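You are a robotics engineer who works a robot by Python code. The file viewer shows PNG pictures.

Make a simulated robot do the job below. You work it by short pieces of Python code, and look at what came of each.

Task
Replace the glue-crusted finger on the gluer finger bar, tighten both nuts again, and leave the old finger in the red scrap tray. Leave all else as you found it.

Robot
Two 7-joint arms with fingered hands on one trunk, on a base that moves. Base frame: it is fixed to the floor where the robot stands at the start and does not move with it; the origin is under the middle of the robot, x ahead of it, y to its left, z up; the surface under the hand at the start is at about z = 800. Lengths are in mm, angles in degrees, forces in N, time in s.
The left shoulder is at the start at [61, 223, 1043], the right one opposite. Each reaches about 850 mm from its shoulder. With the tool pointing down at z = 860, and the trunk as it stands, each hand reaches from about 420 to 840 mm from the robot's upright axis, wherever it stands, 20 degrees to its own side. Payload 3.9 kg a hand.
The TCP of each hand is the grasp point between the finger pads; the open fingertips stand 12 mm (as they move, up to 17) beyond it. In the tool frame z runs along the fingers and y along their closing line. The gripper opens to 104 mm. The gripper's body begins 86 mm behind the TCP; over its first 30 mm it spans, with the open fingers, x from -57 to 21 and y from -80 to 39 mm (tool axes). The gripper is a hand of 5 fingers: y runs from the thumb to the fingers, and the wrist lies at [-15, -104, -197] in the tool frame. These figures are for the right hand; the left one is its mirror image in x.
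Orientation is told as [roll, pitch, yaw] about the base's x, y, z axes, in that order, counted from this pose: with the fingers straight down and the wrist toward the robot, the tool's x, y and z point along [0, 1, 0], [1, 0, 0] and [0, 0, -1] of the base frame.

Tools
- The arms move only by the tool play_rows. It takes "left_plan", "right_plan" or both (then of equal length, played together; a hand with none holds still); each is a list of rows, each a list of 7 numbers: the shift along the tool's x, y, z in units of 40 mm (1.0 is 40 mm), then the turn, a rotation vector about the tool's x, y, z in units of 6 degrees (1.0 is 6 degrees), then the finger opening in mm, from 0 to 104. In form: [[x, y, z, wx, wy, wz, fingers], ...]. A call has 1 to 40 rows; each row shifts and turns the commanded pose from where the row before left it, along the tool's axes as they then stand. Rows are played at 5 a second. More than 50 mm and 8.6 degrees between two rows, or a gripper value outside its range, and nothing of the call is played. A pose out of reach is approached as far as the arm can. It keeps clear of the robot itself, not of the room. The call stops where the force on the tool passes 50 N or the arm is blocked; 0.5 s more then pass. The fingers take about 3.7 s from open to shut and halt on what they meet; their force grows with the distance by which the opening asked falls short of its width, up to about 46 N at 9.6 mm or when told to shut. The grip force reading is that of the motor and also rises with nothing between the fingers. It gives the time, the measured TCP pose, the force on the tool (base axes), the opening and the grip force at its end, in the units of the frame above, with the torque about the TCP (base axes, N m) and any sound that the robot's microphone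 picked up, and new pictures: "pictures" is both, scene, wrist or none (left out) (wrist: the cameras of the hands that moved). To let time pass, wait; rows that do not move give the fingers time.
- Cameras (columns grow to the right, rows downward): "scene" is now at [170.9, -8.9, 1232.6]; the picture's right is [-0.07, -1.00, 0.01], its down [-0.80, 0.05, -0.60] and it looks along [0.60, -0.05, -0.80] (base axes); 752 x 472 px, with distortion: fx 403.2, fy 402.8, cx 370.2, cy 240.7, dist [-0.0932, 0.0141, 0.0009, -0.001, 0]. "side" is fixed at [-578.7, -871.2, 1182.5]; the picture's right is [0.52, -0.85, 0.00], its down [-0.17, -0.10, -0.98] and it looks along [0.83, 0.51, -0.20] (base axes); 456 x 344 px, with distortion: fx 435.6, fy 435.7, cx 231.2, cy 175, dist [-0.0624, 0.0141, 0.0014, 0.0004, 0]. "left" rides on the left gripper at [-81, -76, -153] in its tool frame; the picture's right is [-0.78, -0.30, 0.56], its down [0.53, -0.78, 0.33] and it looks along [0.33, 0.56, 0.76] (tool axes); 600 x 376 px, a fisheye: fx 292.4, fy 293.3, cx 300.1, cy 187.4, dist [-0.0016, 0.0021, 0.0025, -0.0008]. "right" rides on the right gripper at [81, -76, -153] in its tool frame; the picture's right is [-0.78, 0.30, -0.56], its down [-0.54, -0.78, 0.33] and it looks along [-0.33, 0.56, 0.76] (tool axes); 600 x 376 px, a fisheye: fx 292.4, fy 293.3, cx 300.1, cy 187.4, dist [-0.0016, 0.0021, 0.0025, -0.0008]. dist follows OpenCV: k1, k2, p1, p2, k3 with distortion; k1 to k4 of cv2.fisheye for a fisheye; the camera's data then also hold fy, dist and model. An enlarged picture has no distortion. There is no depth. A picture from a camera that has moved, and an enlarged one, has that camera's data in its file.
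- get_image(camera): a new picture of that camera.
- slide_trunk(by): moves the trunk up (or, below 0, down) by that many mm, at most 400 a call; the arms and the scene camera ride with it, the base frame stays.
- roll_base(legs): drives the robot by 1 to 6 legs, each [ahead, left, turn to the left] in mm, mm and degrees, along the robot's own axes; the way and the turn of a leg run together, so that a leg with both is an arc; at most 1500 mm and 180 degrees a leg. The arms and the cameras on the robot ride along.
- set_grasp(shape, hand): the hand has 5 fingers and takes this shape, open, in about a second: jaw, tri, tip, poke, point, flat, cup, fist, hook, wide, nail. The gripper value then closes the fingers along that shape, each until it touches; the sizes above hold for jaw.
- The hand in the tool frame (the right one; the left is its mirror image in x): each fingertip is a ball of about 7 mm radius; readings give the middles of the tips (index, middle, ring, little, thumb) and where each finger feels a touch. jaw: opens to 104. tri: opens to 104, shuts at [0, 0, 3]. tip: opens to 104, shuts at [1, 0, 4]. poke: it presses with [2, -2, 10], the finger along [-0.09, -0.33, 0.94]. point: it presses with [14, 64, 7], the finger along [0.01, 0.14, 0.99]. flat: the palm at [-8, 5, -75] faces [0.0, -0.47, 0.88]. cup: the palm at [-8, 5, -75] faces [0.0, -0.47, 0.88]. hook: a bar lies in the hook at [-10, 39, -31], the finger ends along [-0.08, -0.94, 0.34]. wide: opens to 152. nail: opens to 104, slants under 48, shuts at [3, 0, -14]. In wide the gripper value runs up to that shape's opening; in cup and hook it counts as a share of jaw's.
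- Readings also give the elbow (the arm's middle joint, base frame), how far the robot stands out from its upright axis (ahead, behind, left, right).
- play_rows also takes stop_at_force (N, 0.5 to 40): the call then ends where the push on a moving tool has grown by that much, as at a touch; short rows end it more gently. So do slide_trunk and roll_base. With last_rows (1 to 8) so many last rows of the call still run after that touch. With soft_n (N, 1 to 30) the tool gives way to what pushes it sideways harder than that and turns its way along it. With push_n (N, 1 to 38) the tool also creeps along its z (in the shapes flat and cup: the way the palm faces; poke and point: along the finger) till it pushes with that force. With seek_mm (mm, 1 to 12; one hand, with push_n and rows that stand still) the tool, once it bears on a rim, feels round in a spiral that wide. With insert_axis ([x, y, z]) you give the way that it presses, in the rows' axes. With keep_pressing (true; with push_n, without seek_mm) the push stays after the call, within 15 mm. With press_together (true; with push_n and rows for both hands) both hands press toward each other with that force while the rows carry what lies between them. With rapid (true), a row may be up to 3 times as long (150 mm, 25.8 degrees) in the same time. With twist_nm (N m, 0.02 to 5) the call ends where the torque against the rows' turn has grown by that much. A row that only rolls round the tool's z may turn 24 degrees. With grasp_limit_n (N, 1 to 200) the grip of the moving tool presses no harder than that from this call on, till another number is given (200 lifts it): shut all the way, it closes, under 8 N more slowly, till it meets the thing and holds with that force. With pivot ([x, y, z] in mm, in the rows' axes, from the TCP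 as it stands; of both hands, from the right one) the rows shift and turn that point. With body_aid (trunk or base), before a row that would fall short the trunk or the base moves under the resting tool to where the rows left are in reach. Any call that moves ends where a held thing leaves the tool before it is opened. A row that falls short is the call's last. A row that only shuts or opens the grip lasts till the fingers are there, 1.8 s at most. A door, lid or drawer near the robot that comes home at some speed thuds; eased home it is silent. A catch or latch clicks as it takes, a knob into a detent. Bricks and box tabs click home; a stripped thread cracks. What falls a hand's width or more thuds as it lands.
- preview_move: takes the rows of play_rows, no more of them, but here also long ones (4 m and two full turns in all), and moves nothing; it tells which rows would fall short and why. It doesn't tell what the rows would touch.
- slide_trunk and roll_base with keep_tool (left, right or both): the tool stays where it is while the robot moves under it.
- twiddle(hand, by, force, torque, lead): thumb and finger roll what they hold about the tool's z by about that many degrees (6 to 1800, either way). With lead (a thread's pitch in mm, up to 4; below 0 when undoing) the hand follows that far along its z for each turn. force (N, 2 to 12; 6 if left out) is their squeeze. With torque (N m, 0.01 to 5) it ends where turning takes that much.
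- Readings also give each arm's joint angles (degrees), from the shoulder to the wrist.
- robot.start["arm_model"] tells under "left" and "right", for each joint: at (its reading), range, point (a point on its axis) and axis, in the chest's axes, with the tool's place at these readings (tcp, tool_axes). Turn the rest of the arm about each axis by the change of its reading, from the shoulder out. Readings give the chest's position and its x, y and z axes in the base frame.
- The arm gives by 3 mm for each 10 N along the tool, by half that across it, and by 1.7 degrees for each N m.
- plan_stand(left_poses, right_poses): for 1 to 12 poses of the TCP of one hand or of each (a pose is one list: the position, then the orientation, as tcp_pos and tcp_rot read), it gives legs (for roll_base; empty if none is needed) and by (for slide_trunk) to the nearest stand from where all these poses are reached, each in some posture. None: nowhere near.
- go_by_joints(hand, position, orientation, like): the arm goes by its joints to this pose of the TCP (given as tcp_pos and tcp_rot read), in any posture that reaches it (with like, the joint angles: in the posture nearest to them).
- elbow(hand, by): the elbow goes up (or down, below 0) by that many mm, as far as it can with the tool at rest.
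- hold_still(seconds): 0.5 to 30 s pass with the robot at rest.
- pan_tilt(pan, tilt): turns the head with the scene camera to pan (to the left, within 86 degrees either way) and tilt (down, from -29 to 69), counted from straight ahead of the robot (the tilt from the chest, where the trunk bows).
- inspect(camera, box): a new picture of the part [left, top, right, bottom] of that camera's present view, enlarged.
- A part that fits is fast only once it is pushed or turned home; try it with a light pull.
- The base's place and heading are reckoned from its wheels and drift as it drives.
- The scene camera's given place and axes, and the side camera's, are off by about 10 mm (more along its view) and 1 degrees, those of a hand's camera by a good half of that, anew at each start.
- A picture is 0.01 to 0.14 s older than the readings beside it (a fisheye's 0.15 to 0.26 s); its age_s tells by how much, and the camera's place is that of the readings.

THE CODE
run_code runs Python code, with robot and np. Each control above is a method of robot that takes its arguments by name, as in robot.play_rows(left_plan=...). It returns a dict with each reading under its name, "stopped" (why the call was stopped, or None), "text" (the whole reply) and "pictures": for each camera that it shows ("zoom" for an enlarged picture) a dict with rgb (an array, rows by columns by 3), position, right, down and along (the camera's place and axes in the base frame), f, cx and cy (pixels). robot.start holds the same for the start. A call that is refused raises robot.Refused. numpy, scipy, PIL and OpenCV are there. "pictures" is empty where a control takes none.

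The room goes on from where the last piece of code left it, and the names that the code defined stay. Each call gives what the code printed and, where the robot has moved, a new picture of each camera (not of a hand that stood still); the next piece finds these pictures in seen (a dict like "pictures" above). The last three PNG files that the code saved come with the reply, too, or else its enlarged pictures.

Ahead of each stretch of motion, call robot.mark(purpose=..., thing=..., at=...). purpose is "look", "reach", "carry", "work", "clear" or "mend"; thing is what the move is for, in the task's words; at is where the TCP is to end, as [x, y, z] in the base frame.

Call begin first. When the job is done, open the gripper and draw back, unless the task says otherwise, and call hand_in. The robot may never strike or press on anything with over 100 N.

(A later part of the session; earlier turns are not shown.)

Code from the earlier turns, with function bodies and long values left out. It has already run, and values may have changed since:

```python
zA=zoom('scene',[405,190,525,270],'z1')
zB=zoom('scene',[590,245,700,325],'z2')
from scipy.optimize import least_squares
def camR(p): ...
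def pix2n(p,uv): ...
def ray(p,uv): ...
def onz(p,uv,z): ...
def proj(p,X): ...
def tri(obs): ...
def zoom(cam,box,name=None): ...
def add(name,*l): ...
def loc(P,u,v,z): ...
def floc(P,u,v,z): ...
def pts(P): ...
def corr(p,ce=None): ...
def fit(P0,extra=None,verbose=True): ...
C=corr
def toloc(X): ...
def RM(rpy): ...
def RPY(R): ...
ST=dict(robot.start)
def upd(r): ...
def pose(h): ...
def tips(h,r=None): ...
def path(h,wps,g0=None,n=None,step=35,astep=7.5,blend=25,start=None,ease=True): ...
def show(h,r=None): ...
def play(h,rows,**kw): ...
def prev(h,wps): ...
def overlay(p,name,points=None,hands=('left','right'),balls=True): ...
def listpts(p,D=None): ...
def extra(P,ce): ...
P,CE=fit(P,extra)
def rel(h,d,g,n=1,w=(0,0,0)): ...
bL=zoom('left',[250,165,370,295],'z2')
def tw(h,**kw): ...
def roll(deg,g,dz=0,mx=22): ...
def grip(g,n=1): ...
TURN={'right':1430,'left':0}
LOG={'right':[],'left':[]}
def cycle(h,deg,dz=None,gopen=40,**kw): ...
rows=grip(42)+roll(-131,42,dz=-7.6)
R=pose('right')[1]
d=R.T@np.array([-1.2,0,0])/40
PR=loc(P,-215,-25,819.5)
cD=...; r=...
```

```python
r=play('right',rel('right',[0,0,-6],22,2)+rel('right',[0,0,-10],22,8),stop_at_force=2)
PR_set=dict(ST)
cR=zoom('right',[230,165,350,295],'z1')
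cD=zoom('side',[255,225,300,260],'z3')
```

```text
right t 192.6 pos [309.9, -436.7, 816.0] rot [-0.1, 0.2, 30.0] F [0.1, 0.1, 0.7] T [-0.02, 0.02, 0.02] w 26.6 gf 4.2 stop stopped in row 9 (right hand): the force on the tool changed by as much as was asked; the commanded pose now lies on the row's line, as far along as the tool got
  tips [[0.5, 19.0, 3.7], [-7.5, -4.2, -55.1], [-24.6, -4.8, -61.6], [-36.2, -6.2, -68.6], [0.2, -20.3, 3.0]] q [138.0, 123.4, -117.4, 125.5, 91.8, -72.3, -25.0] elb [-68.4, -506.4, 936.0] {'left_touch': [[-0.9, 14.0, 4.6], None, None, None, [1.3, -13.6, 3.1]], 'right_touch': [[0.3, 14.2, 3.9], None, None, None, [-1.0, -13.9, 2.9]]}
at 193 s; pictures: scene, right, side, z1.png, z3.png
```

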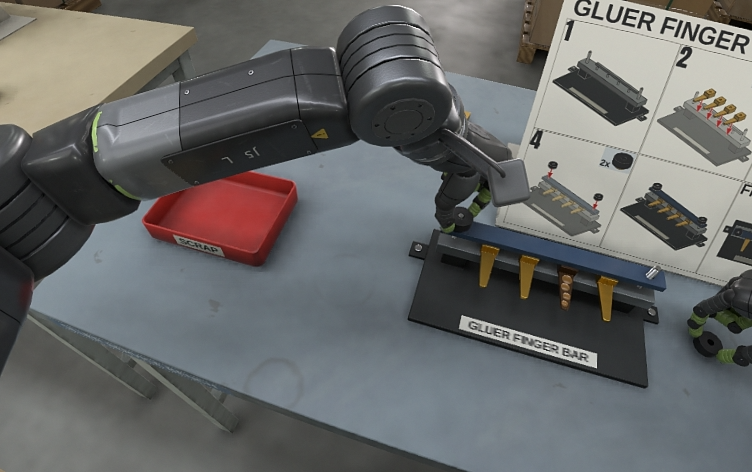

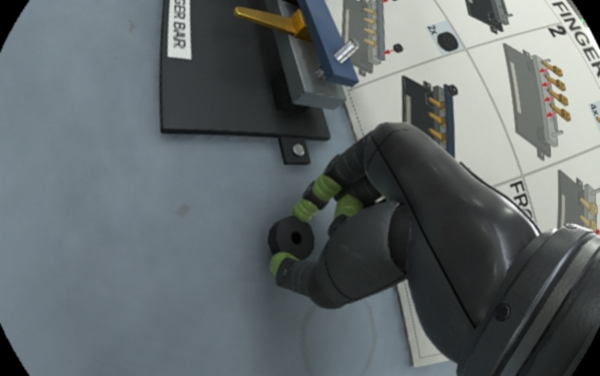

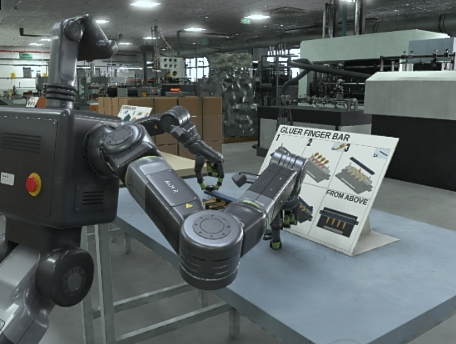

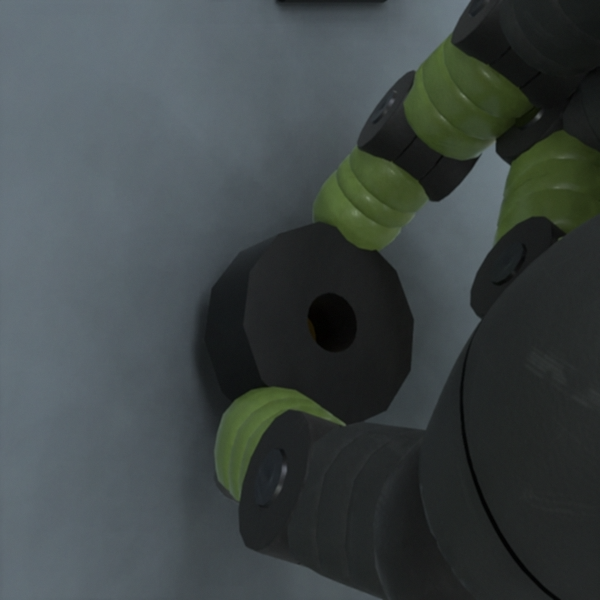

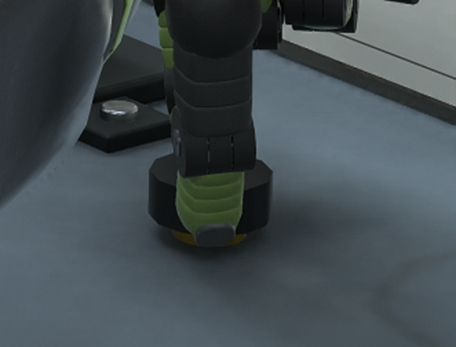

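```python
robot.mark(purpose='clear',thing='right nut',at=[325.,-430.,935.])
p=pose('right')[0]
r=play('right',grip(42)+path('right',[(p+[0,0,40],[0,0,30],42),((325,-430,935),[0,0,50],42)],g0=42))
robot.mark(purpose='work',thing='left nut',at=[460.,-144.,894.])
r=play('left',grip(12,2),grasp_limit_n=20)
for i in range(3):
    r=upd(robot.play_rows(left_plan=[[0,0,0,0,0,-.5,12]]*2,twist_nm=0.8));TURN['left']+=6
    print(r['left_tcp_pos'],r['left_tcp_rot'],r['left_wrist_force'],r['left_torque'],r['left_grip_force'],r['left_grip_width'],r['left_touch'],r['stopped'])
cL=zoom('left',[250,165,370,295],'z1')
cS=zoom('scene',[420,180,510,250],'z2')
```

```text
right t 195.2 pos [323.9, -430.2, 935.4] rot [-0.1, -0.1, 50.3] F [0.5, 0.4, 0.3] T [-0.01, 0.01, 0.01] w 42.5 gf 0.0 stop None
  tips [[-0.5, 28.6, 4.6], [-9.9, -3.7, -48.8], [-24.7, -6.9, -55.0], [-36.4, -7.9, -61.4], [0.2, -29.0, 2.7]] q [144.3, 107.8, -106.6, 115.4, 112.6, -89.4, -35.0] elb [2.1, -539.4, 986.8] {'left_touch': [[-1.2, 13.5, 4.3], None, None, None, [1.8, -13.8, 3.1]]}
left t 196.1 pos [458.9, -143.0, 887.3] rot [0.1, 0.1, -59.9] F [-0.3, -0.4, -0.1] T [0.0, 0.01, 0.0] w 24.7 gf 8.6 stop None
  tips [[-0.3, 18.9, 2.1], [7.6, -3.5, -57.8], [25.6, -5.2, -65.4], [36.8, -5.2, -69.7], [0.1, -19.0, 3.5]] q [93.1, 8.1, -76.0, 96.4, -112.0, 70.5, -152.1] elb [383.6, 250.9, 1015.0] {'left_touch': [[-1.4, 13.9, 3.7], None, None, None, [0.3, -14.3, 2.6]]}
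[458.6, -143.2, 887.4] [-0.1, 0.3, -54.0] [-1.4, -1.5, 0.6] [-0.04, 0.01, -0.09] 8.7 24.6 [[-0.8, 14.5, 2.9], None, None, None, [2.0, -14.3, 2.3]] None
[459.1, -143.3, 887.4] [-0.2, 0.0, -47.8] [-1.2, 0.6, -0.7] [0.03, 0.08, -0.05] 9.3 24.7 [[-1.2, 13.9, 3.7], None, None, None, [0.5, -13.8, 2.6]] None
[459.1, -143.2, 887.6] [0.0, -0.2, -42.0] [-0.5, 0.3, -0.4] [0.01, 0.02, -0.01] 9.4 24.5 [[-1.7, 13.6, 2.7], None, None, None, [0.7, -14.1, 3.3]] None
at 198 s; pictures: scene, right, left, side, z1.png, z2.png
```

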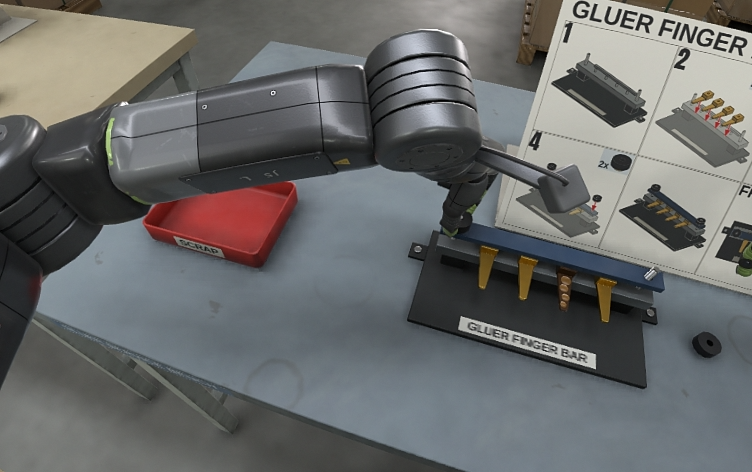

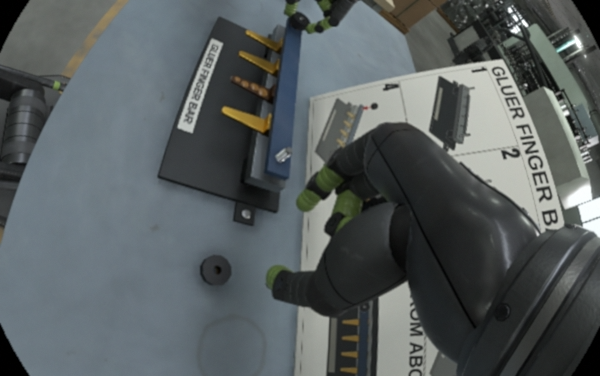

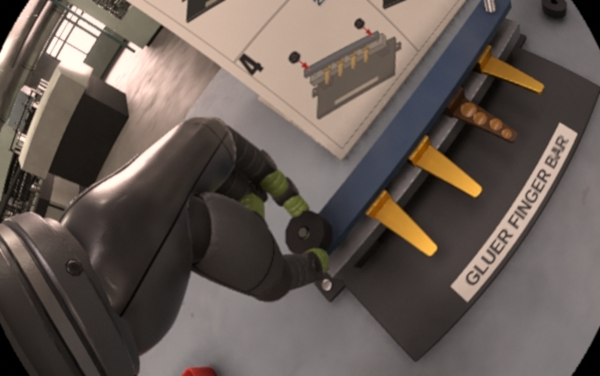

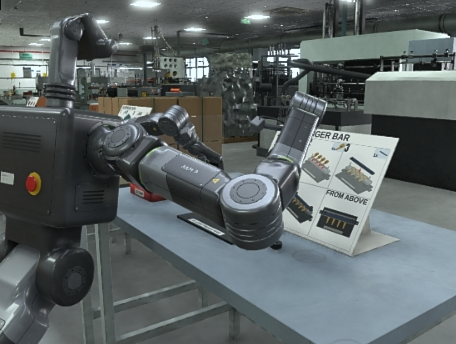

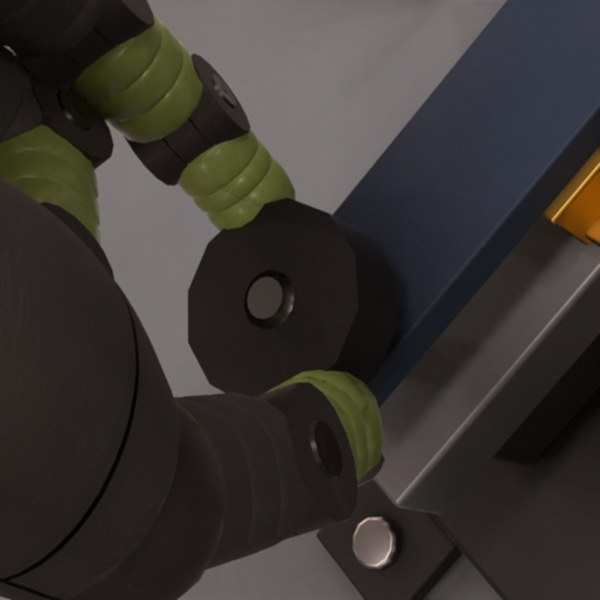

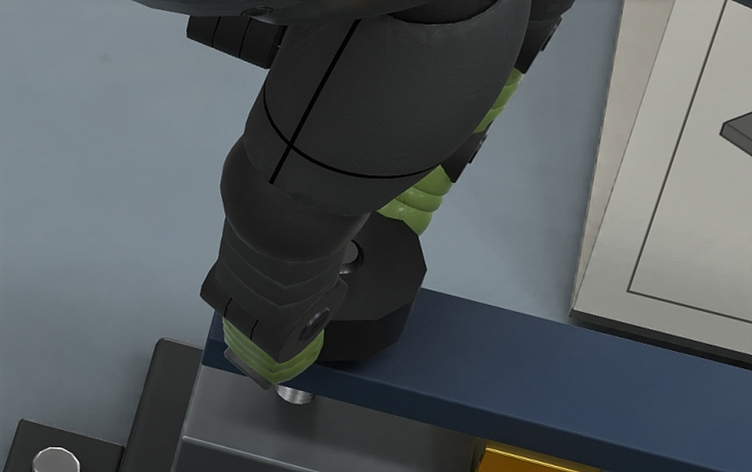

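```python
def nutang(p,c,vs,z):
    X0=onz(C(p),c,z);A=[]
    for uv in vs:
        d=onz(C(p),uv,z)-X0;A.append(np.degrees(np.arctan2(d[1],d[0]))%30)
    return np.round(A,1),X0
print(nutang(bL,(275,302),[(270,203),(318,207),(353,240),(364,292),(190,315),(198,364),(198,265)],891))
print(nutang(cL,(271,300),[(294,198),(333,216),(355,255),(358,308),(189,290),(189,342),(210,382)],891))
print(nutang(zA,(358,133),[(328,78),(370,80),(432,124),(435,153),(420,180),(387,194),(346,192)],891))
print(nutang(zB,(471,119),[(417,55),(461,58),(543,108),(557,142),(553,173),(526,188),(481,185),(387,97)],891))
```

```text
(array([10.5,  7.1,  5.2,  4.5,  6.5,  5.6,  8.4]), array([ 460.17, -144.45,  891.  ]))
(array([ 9.6, 10.2, 12.3, 12.6, 11.2, 11.3,  9.9]), array([ 459.3 , -144.27,  891.  ]))
(array([10.4,  7.3,  4.8,  6.4,  6.4,  7.4,  8.2]), array([ 461.56, -144.61,  891.  ]))
(array([9.5, 6.7, 4.9, 5.7, 5.4, 7.2, 6.1, 6.2]), array([ 373.02, -350.6 ,  891.  ]))
at 198 s; pictures: none, as the robot has not moved
```

```python
TURN['left']=4
r=tw('left',by=-80,lead=-1.25,force=12)
cL=zoom('left',[250,165,370,295],'z1')
cS=zoom('scene',[420,180,510,250],'z2')
```

```text
left t 209.2 pos [459.7, -143.0, 887.7] rot [-0.3, 0.4, -21.8] F [0.4, -0.5, 0.3] T [0.01, 0.0, 0.02] w 28.7 gf 0.1 stop None
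  tips [[0.1, 23.0, 3.7], [8.9, -4.7, -47.6], [24.2, -6.3, -56.7], [37.1, -7.8, -62.5], [0.7, -24.8, 4.6]] q [98.8, 1.6, -82.5, 98.8, -125.1, 87.1, -106.0] elb [386.8, 214.0, 1048.0] {}
   ['fingers rolled: -80.0', 'strokes: 2'] wall 5
at 209 s; pictures: scene, left, side, z1.png, z2.png
```

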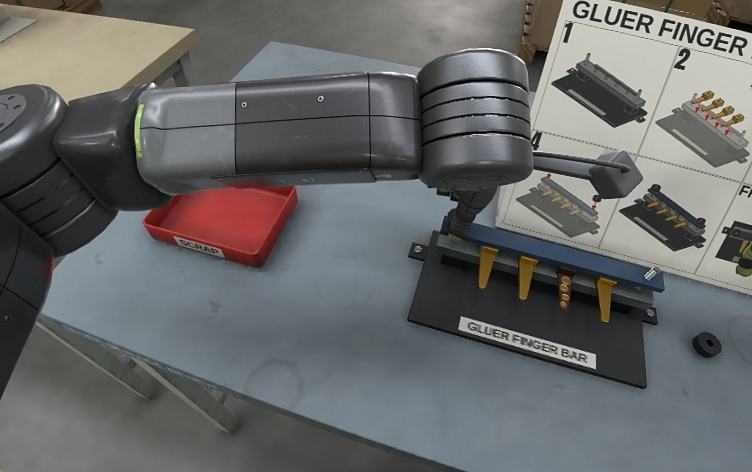

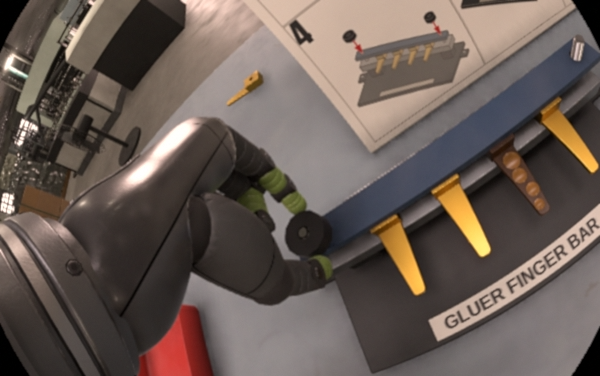

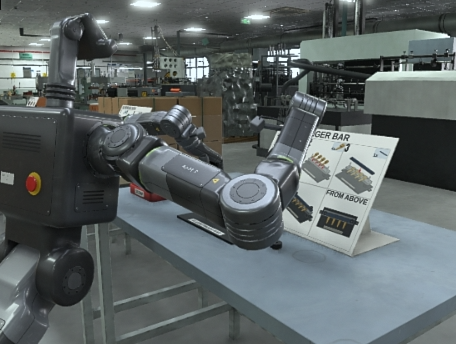

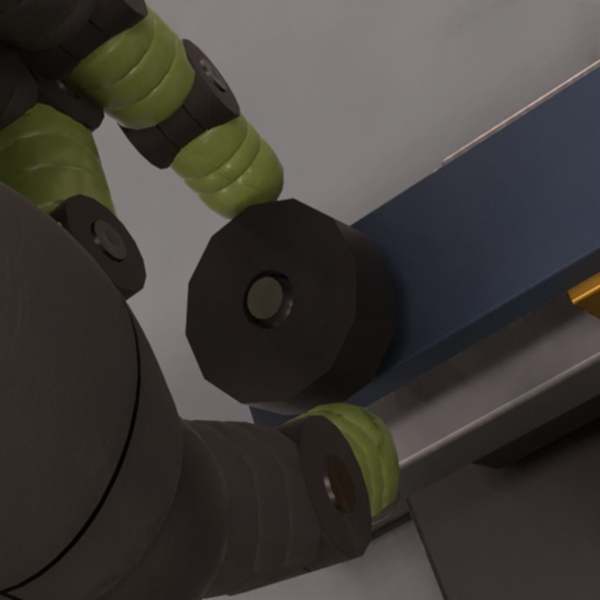

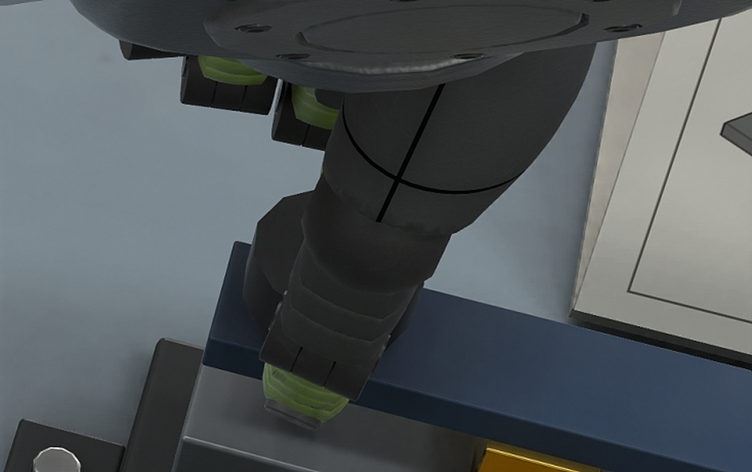

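```python
TURN['left']=84
rows=grip(38)+roll(-47,38,dz=.5)
R=pose('left')[1];d=R.T@np.array([.8,-.8,0])/40;rows[1][0]=float(d[0]);rows[1][1]=float(d[1])
r=play('left',rows+grip(22,2)+roll(100,22,dz=.35),grasp_limit_n=8);TURN['left']+=100
for i in range(6):
    if not cycle('left',100,gopen=38): break
show('left')
cL=zoom('left',[250,165,370,295],'z1')
cS=zoom('scene',[420,180,510,250],'z2');listpts(cS)
```

```text
left t 213.6 pos [461.4, -142.7, 889.7] rot [-0.2, -0.1, 31.2] F [-0.1, 1.6, -0.1] T [-0.02, 0.0, -0.06] w 24.4 gf 7.6 stop None
  tips [[-1.5, 18.0, 4.4], [8.3, -4.0, -55.6], [25.1, -6.8, -63.6], [35.8, -7.0, -68.5], [1.6, -19.7, 3.2]] q [108.5, -14.4, -91.5, 80.6, -112.2, 108.4, -58.6] elb [364.8, 120.4, 1098.3] {'left_touch': [[-0.8, 14.4, 3.8], None, None, None, [1.5, -14.2, 3.0]]}
284 218.7 [461.4, -142.9, 888.4] [-0.1, 0.0, 31.1] F [-1.3, 2.1, 0.7] Tz -0.07 w 26.1 7.9 ([0.3, 13.0, 2.8], [0.9, -15.3, 2.1]) None {}
384 224.0 [462.0, -142.8, 890.2] [-0.5, 0.0, 31.3] F [-1.7, 0.9, -0.7] Tz -0.04 w 24.4 8.2 ([-0.9, 12.9, 3.3], [1.1, -15.1, 2.4]) None {}
484 229.4 [462.0, -143.2, 890.3] [-0.2, 0.3, 31.1] F [1.3, 0.7, 1.3] Tz -0.04 w 23.2 7.0 ([-1.8, 14.5, 3.9], [0.6, -14.4, 4.2]) None {}
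584 234.9 [460.3, -143.3, 890.1] [-0.2, 0.2, 31.0] F [0.3, 1.2, -2.5] Tz -0.05 w 25.0 5.7 ([-1.6, 13.7, 4.1], [2.0, -13.7, 3.1]) None {}
684 240.2 [460.3, -144.7, 890.1] [-0.4, -0.2, 30.9] F [-0.1, 0.5, 0.2] Tz -0.04 w 26.2 8.4 ([-1.2, 13.1, 2.6], [0.8, -15.2, 3.2]) None {}
784 245.7 [460.5, -144.9, 892.6] [-0.4, -0.1, 30.9] F [-0.7, 1.9, 0.2] Tz 0.0 w 26.0 4.9 ([-0.7, 14.0, 3.2], [1.2, -13.5, 2.9]) None {}
left t 245.7 pos [460.5, -144.9, 892.6] rot [-0.4, -0.1, 30.9] F [-0.7, 1.9, 0.2] T [0.0, -0.02, 0.0] w 26.0 gf 4.9 stop None
  tips [[-0.9, 18.7, 3.4], [8.0, -3.6, -58.0], [24.9, -3.9, -66.4], [36.6, -5.9, -71.7], [0.4, -18.7, 3.4]] q [109.9, -14.4, -92.6, 80.6, -110.5, 107.1, -58.2] elb [366.7, 121.7, 1103.4] {'left_touch': [[-0.7, 14.0, 3.2], None, None, None, [1.2, -13.5, 2.9]], 'right_touch': [[0.3, 14.2, 3.9], None, None, None, [-1.0, -13.9, 2.9]]}
scene 2676.4 {'SL': (339, 251), 'BL': (54, 466), 'PBL': (160, 339), 'CFL': (206, 338), 'CBL': (233, 242), 'CFLb': (199, 364), 'GFL': (181, 438), 'GBL': (224, 280)}
at 246 s; pictures: scene, left, side, z1.png, z2.png
```

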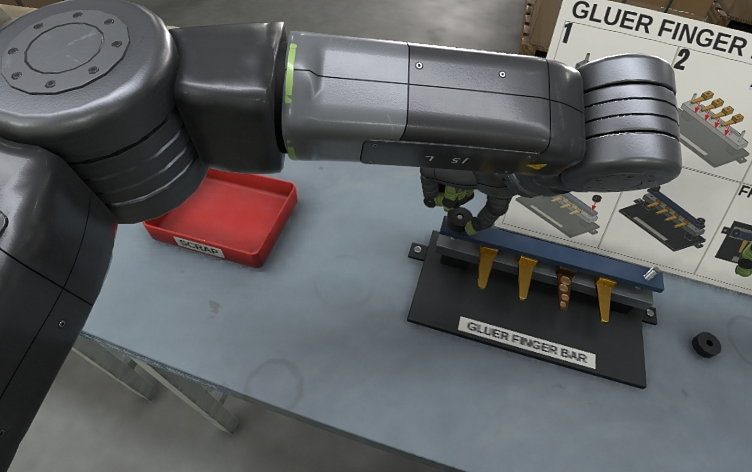

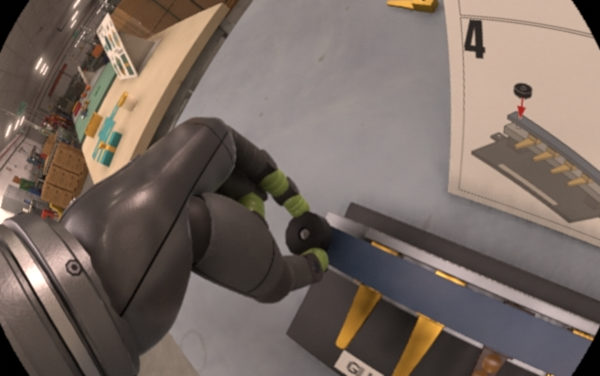

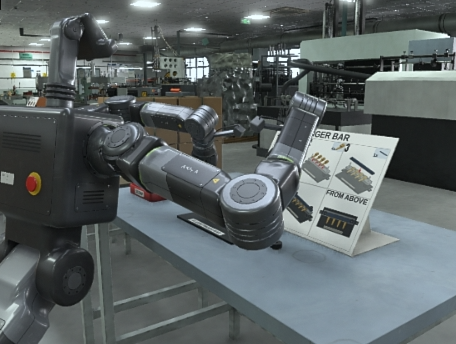

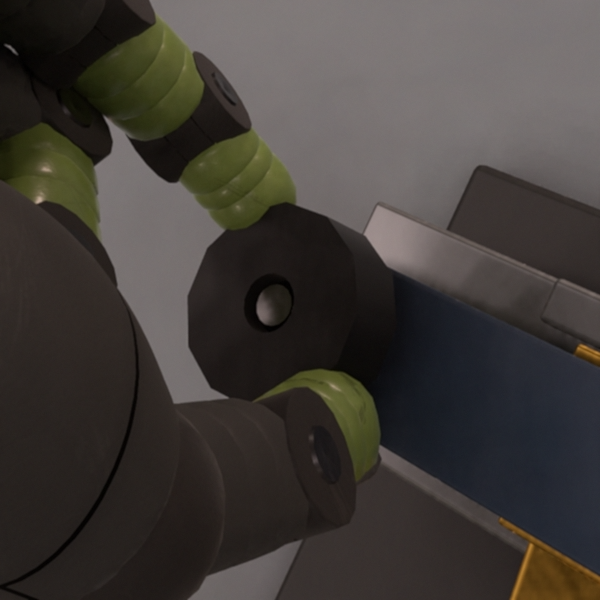

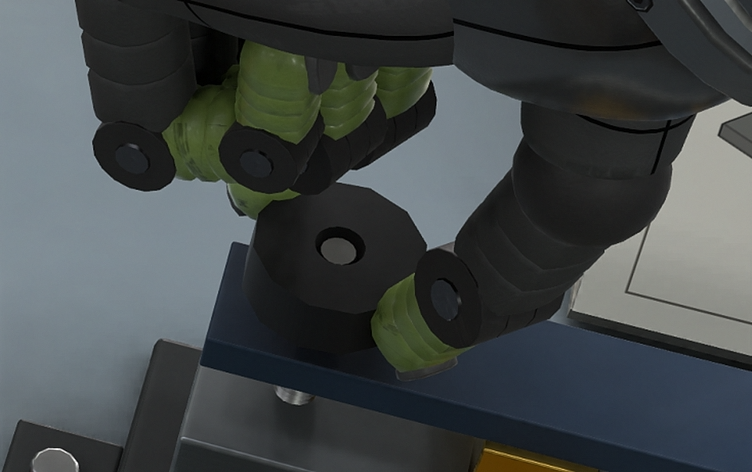

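```python
for i in range(9):
    if not cycle('left',100,gopen=38): break
NL_free=dict(ST)
cL0=zoom('left',[250,165,370,295],'z1')
r=play('left',rel('left',[0,0,5],22,3),stop_at_force=3)
cL=zoom('left',[250,165,370,295],'z2')
cS=zoom('scene',[420,180,510,250],'z3')
```

```text
884 251.1 [461.0, -145.3, 892.6] [-0.4, -0.1, 31.2] F [1.6, 0.4, 0.1] Tz -0.02 w 27.2 8.3 ([-0.9, 14.5, 2.5], [0.4, -13.6, 3.4]) None {}
984 256.6 [459.9, -143.0, 892.1] [-0.2, -0.1, 31.3] F [1.9, 1.1, 0.4] Tz -0.03 w 25.8 8.0 ([0.1, 14.3, 4.1], [1.1, -14.0, 3.2]) None {}
1084 262.0 [460.3, -143.0, 892.1] [-0.2, 0.3, 31.1] F [-0.5, 0.3, -0.1] Tz -0.02 w 25.3 3.6 ([-1.0, 14.6, 3.8], [1.1, -14.4, 2.9]) None {}
1184 267.3 [460.2, -142.9, 892.6] [-0.1, -0.3, 31.2] F [0.7, 2.4, 0.1] Tz -0.05 w 24.4 7.7 ([-0.3, 12.8, 3.6], [1.9, -14.2, 3.2]) None {}
1284 272.8 [461.8, -143.8, 892.5] [0.1, 0.1, 31.5] F [1.4, 0.5, 0.4] Tz 0.0 w 24.1 8.0 ([-0.6, 13.3, 4.6], [1.2, -14.1, 3.8]) None {}
1384 277.9 [461.7, -144.0, 892.2] [-0.2, -0.1, 31.1] F [1.2, 1.1, 0.3] Tz -0.06 w 25.8 8.4 ([-2.1, 14.0, 4.0], [-0.1, -14.7, 2.5]) None {}
1484 283.0 [460.7, -144.2, 892.2] [-0.1, -0.1, 31.1] F [-1.0, 2.4, -0.6] Tz -0.04 w 27.1 7.7 ([0.0, 14.1, 4.0], [0.6, -14.4, 2.7]) None {}
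1584 288.3 [459.7, -143.4, 893.6] [0.0, 0.1, 31.1] F [0.5, 1.7, -0.1] Tz -0.05 w 24.9 3.8 ([-1.1, 13.9, 4.0], [1.0, -13.5, 3.3]) None {}
1684 293.7 [460.4, -143.3, 896.4] [-0.3, 0.0, 31.2] F [0.6, 2.8, 0.8] Tz -0.02 w 24.5 7.6 ([-0.9, 13.0, 4.1], [1.0, -15.3, 2.2]) None {}
left t 294.8 pos [461.0, -144.1, 899.0] rot [-0.2, 0.1, 31.1] F [-0.1, 1.4, -0.8] T [-0.01, 0.03, -0.02] w 24.7 gf 8.2 stop None
  tips [[0.0, 18.0, 4.2], [7.9, -1.3, -57.4], [25.0, -5.2, -65.1], [36.5, -5.2, -69.8], [-0.3, -20.1, 2.6]] q [113.1, -14.6, -94.1, 79.9, -106.8, 105.4, -58.3] elb [360.7, 122.2, 1118.9] {'left_touch': [[-1.4, 12.9, 3.4], None, None, None, [1.8, -15.6, 2.0]]}
at 295 s; pictures: scene, left, side, z1.png, z2.png, z3.png
```

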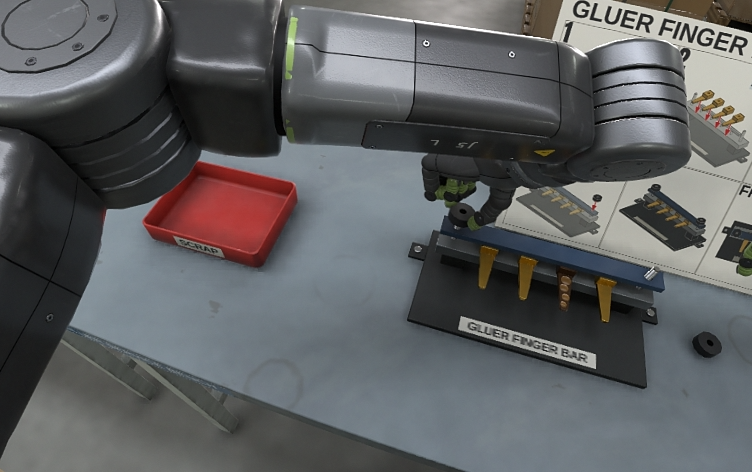

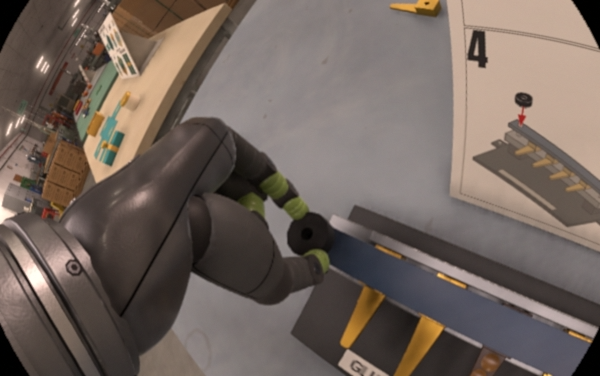

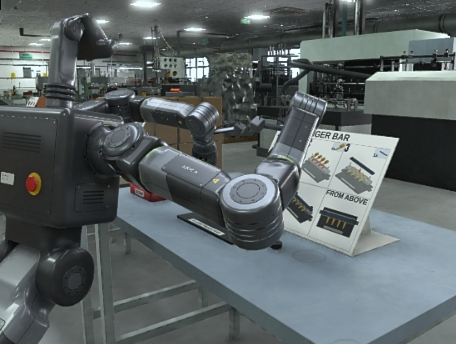

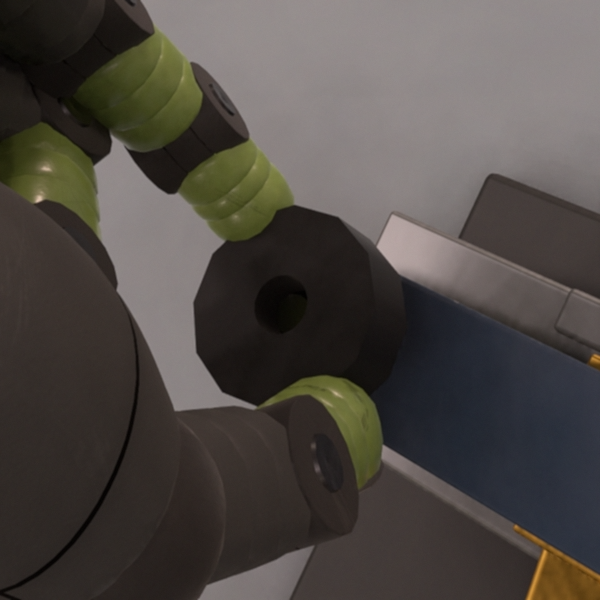

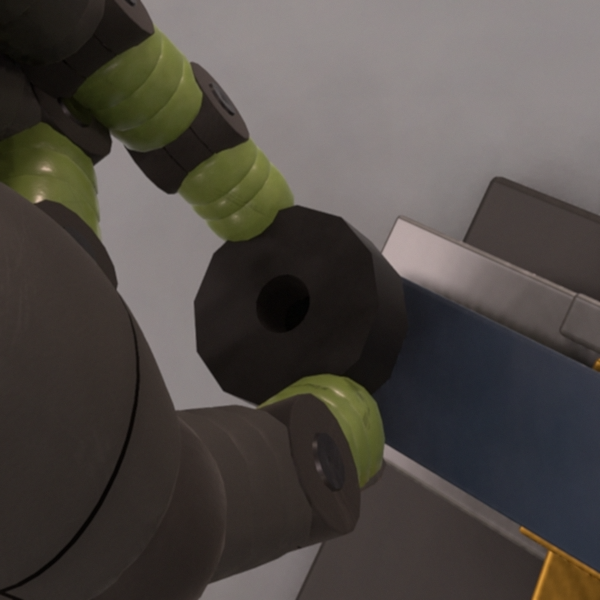

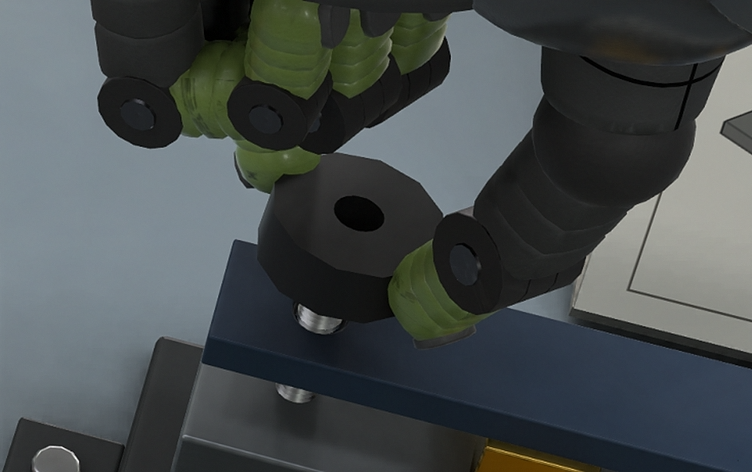

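```python
PL=loc(P,210,-55,816)
robot.mark(purpose='carry',thing='left nut',at=PL.tolist())
r=play('left',rel('left',[0,0,17],22,4),stop_at_force=4)
if r['stopped'] is None and r.get('left_touch'):
    p=pose('left')[0]
    r=play('left',path('left',[(p+[0,10,6],[0,0,25],22),(PL+[2,-12,95],[0,0,-20],22),(PL+[0,0,9],[0,0,-30],22)],g0=22,step=28,astep=7))
    r=play('left',rel('left',[0,0,-5],22,2)+rel('left',[0,0,-10],22,8),stop_at_force=2)
    PL_set=dict(ST)
    cL=zoom('left',[250,165,370,295],'z1')
```

```text
left t 296.1 pos [459.0, -144.1, 916.8] rot [-0.1, 0.2, 31.0] F [-0.5, -0.7, -0.6] T [0.03, -0.01, -0.01] w 24.6 gf 8.2 stop None
  tips [[0.0, 18.0, 4.2], [7.9, -1.3, -57.4], [25.0, -5.2, -65.1], [36.5, -5.2, -69.8], [-1.7, -19.6, 3.1]] q [114.8, -14.5, -92.6, 79.4, -105.7, 106.4, -59.3] elb [360.3, 120.0, 1127.6] {'left_touch': [[-1.7, 13.5, 4.0], None, None, None, [-0.3, -14.3, 3.3]]}
left t 299.1 pos [450.7, -33.2, 825.3] rot [-0.1, 0.0, -29.7] F [0.7, 1.3, -1.4] T [-0.03, 0.03, -0.01] w 23.1 gf 7.0 stop None
  tips [[0.0, 18.0, 4.2], [7.9, -1.3, -57.4], [25.0, -5.2, -65.1], [36.5, -5.2, -69.8], [-1.7, -22.1, 2.6]] q [103.9, 23.3, -99.4, 117.5, -126.1, 67.5, -105.7] elb [366.2, 333.5, 1069.5] {'left_touch': [[-0.8, 12.5, 3.5], None, None, None, [-0.4, -15.0, 3.9]]}
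left t 301.0 pos [450.1, -34.2, 817.7] rot [-0.1, -0.1, -29.7] F [-0.9, -0.6, 1.2] T [-0.06, 0.0, 0.02] w 22.8 gf 6.2 stop stopped in row 7 (left hand): the force on the tool changed by as much as was asked; the commanded pose now lies on the row's line, as far along as the tool got
  tips [[0.0, 18.0, 4.2], [9.2, -1.0, -58.4], [25.3, -4.1, -64.4], [36.5, -5.2, -69.8], [0.7, -20.5, 3.3]] q [103.1, 22.9, -99.8, 117.2, -127.2, 67.3, -105.2] elb [367.8, 332.3, 1066.0] {'left_touch': [[-1.4, 12.7, 3.5], None, None, None, [0.7, -15.2, 3.4]]}
at 301 s; pictures: scene, left, side, z1.png
```

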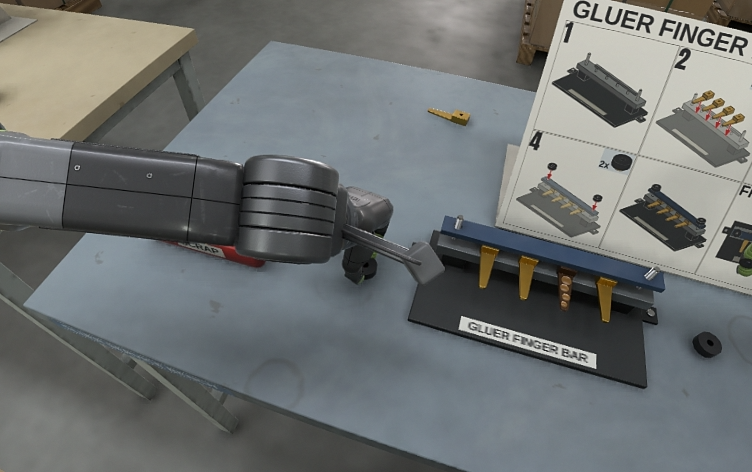

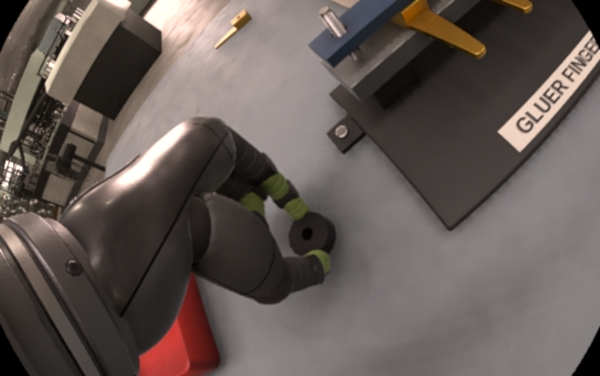

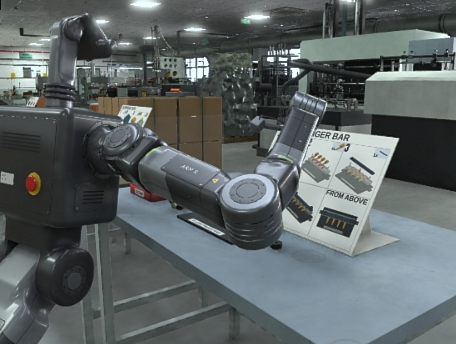

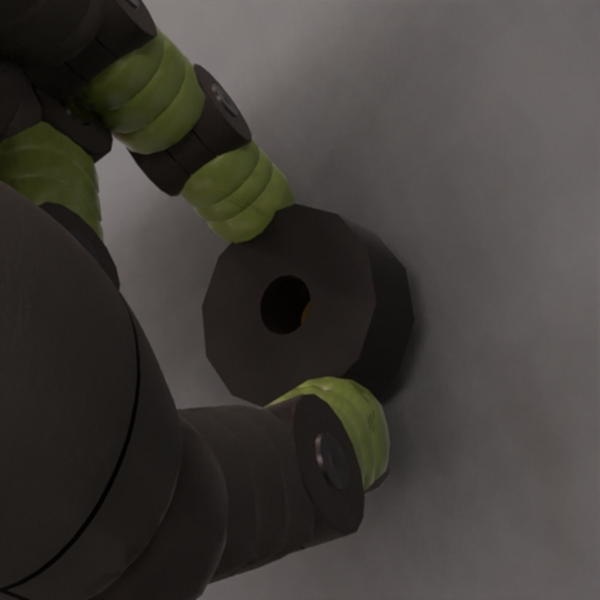

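```python
YS=P['th']
robot.mark(purpose='clear',thing='left nut',at=[450.,-34.,900.])
r=play('left',grip(42))
HS=loc(P,0,0,925)
robot.mark(purpose='reach',thing='clamp strip of the finger bar',at=loc(P,0,0,873).tolist())
p=pose('left')[0]
r=play('left',path('left',[(p+[0,0,55],[0,0,-30],42),(loc(P,165,-25,940),[0,0,-27],44),(loc(P,40,0,940),[0,0,YS],50),(HS,[0,0,YS],54)],g0=42))
r=upd(robot.set_grasp(shape='tri',hand='left'));show('left')
dL=zoom('left',[170,0,600,376],'z1')
dR=zoom('right',[215,0,345,200],'z2')
dS=zoom('scene',[330,200,680,400],'z3')
```

```text
left t 302.5 pos [450.2, -34.0, 817.2] rot [-0.1, 0.0, -29.7] F [0.0, 1.1, -0.1] T [0.03, -0.02, 0.02] w 41.5 gf 0.0 stop None
  tips [[0.8, 27.4, 4.5], [9.0, -4.6, -47.7], [25.8, -7.3, -56.0], [35.7, -8.1, -62.1], [1.4, -29.4, 2.9]] q [103.0, 23.0, -99.9, 117.1, -127.2, 67.3, -105.2] elb [369.9, 332.9, 1064.1] {}
left t 305.1 pos [418.1, -247.9, 924.4] rot [0.3, -0.1, -23.3] F [-0.1, 0.3, 0.0] T [0.02, 0.04, -0.01] w 53.1 gf 0.0 stop None
  tips [[0.2, 34.6, 4.0], [9.0, -4.6, -47.7], [25.8, -7.3, -56.0], [36.1, -8.7, -62.0], [-0.2, -35.8, 2.9]] q [115.7, -16.3, -90.5, 83.1, -110.9, 78.9, -99.7] elb [356.4, 113.6, 1134.8] {}
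left t 306.0 pos [418.0, -247.7, 924.4] rot [0.2, -0.1, -23.3] F [0.3, 0.2, 0.7] T [0.01, -0.02, 0.02] w 101.4 gf 0.1 stop None
  tips [[-8.5, 57.9, 3.6], [9.3, 56.0, 4.7], [25.8, -7.3, -56.0], [36.1, -8.7, -62.0], [-0.2, -58.9, 1.7]] q [115.6, -16.3, -90.5, 83.2, -110.9, 78.9, -99.6] elb [355.1, 112.2, 1136.0] {'left_touch': [[-1.4, 12.7, 3.5], None, None, None, [0.7, -15.2, 3.4]], 'right_touch': [[0.3, 14.2, 3.9], None, None, None, [-1.0, -13.9, 2.9]]}
at 306 s; pictures: scene, left, side, z1.png, z2.png, z3.png
```

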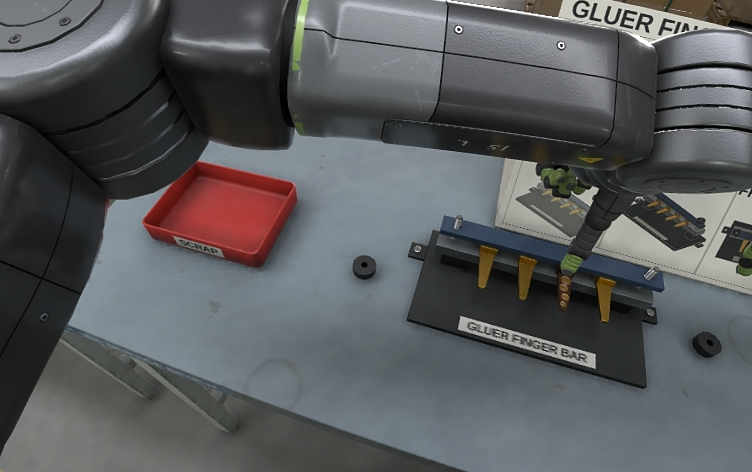

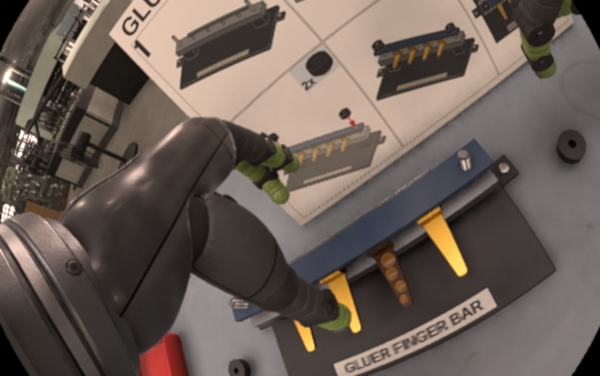

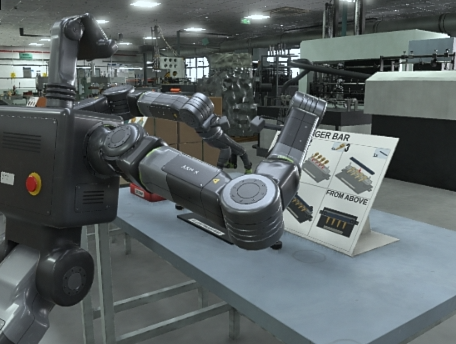

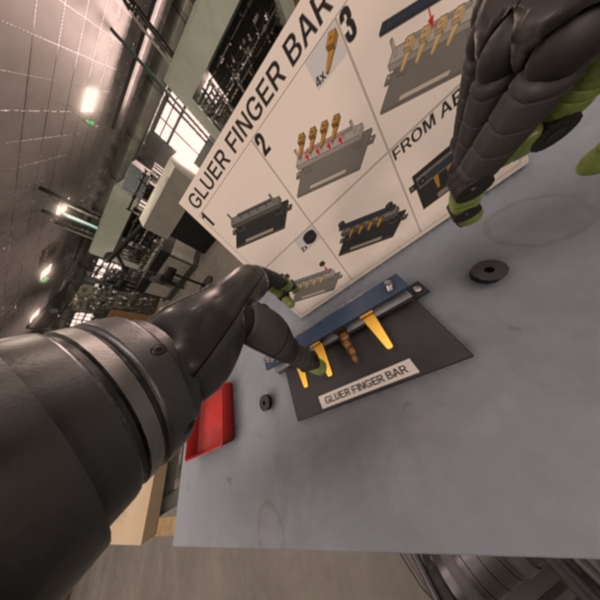

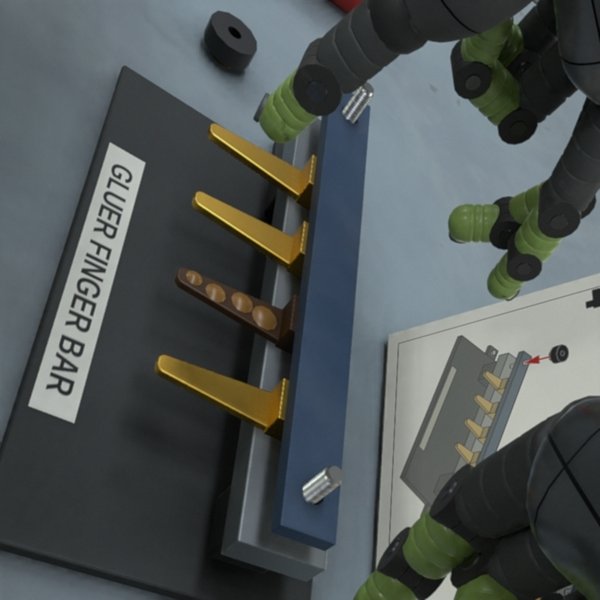

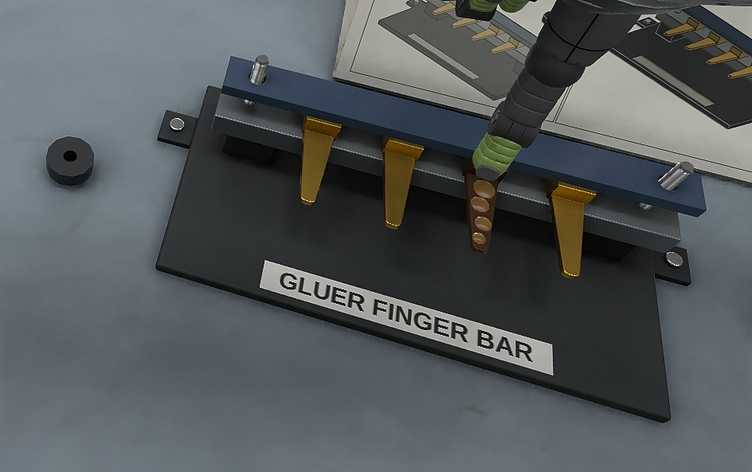

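```python
def upd(r):
    for k in [k for k in ST if 'touch' in k or 'sound' in k or 'mean' in k]: del ST[k]
    for k,v in r.items():
        if k!='pictures': ST[k]=v
    return r
GS=np.array([416.6,-247.3,872.])
rows=path('left',[(GS+[0,0,14],[0,0,YS],46),(GS,[0,0,YS],44)],n=7)
r=play('left',rows,stop_at_force=4)
dL=zoom('left',[250,165,370,295],'z1')
dR=zoom('right',[255,45,325,115],'z2')
dS=zoom('scene',[510,220,600,290],'z3')
```

```text
left t 308.8 pos [415.8, -248.6, 873.4] rot [0.2, -0.2, -23.3] F [0.5, 0.2, 0.2] T [0.02, -0.02, 0.01] w 43.6 gf 0.1 stop None
  tips [[-9.2, 28.7, 4.3], [9.0, 29.0, 4.0], [25.1, -7.0, -55.1], [35.3, -9.2, -61.1], [0.0, -29.4, 3.5]] q [106.7, -16.6, -92.1, 84.9, -119.9, 79.9, -97.6] elb [360.0, 110.6, 1088.7] {}
at 309 s; pictures: scene, left, side, z1.png, z2.png, z3.png
```

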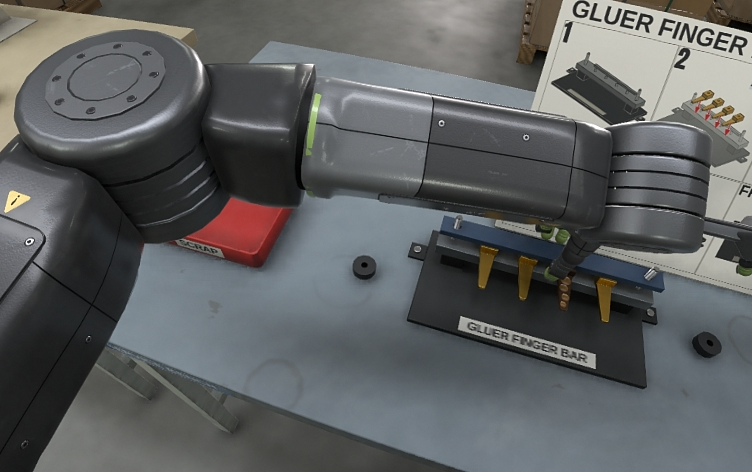

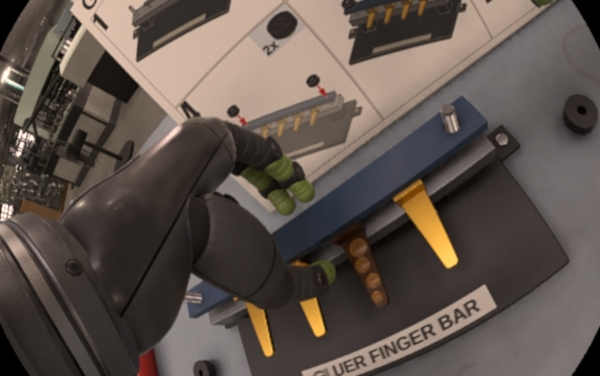

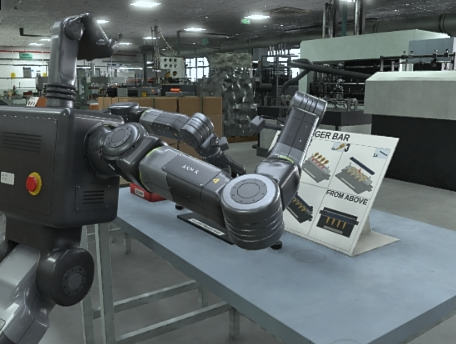

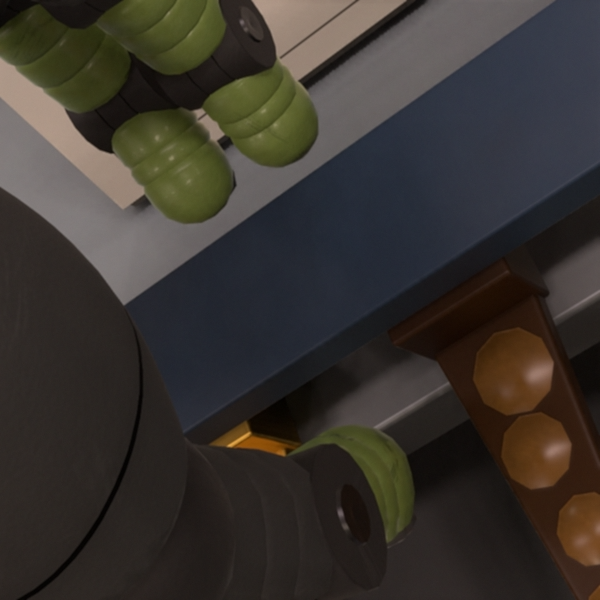

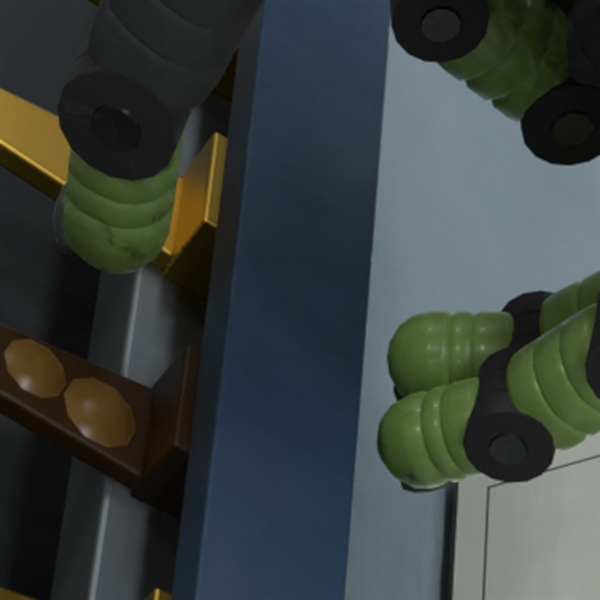

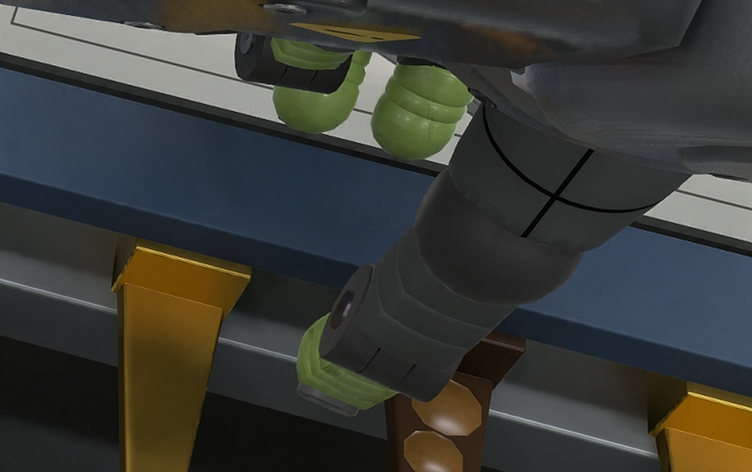

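```python
def align(p,feats,st=1.0,sr=.15):
    q=C(p);q['cam']='x'
    def res(e):
        qq=corr(q,{'x':e});r=[]
        for X,uv in feats:
            o,d=ray(qq,uv);r+=list(np.cross(X-o,d)/.25)
        return np.r_[r,e[:3]/st,e[3:]/sr]
    s=least_squares(res,np.zeros(6));print('align',p['cam'],s.x,round(s.cost,1))
    return corr(q,{'x':s.x})
zb=866.7
B3l,B3r,B2l,B2r=[loc(P,u,-13.4,zb) for u in(-12.6,-32.4,32.4,12.6)]
qL=align(dL,[(B3l,(390,333)),(B3r,(506,259)),(B2r,(249,432))]);qR=align(dR,[(B3l,(191,348)),(B3r,(176,443)),(B2l,(217,134)),(B2r,(205,220))]);qS=align(dS,[(B2l,(138,244)),(B2r,(251,271)),(B3r,(524,342))])
for o in ([(qL,(275,125)),(qR,(425,440)),(qS,(413,118))],[(qL,(192,182)),(qR,(432,358)),(qS,(315,92))],[(qR,(115,222)),(qS,(345,358)),(qL,(360,490))]):
    X,e=tri(o);print(toloc(X),e)
print([toloc(t) for t in tips('left')])
```

```text
align left [ 0.11  3.08  0.6  -0.13  0.03  0.15] 15.2
align right [-1.58 -1.18 -0.51  0.15 -0.18 -0.01] 8.7
align scene [-0.02  0.49  0.31 -0.07 -0.05  0.1 ] 3.3
[-11.37  25.8  870.97] [1.75, 0.87, 0.94]
[  5.68  26.11 871.14] [1.54, 0.67, 0.89]
[ -1.94 -30.06 870.79] [0.58, 0.31, 0.85]
[array([-10.49,  27.65, 869.17]), array([  7.71,  27.99, 869.53]), array([ 23.69,  -8.17, 928.56]), array([ 33.88, -10.37, 934.59]), array([ -1.14, -30.43, 869.8 ])]
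at 309 s; pictures: none, as the robot has not moved
```

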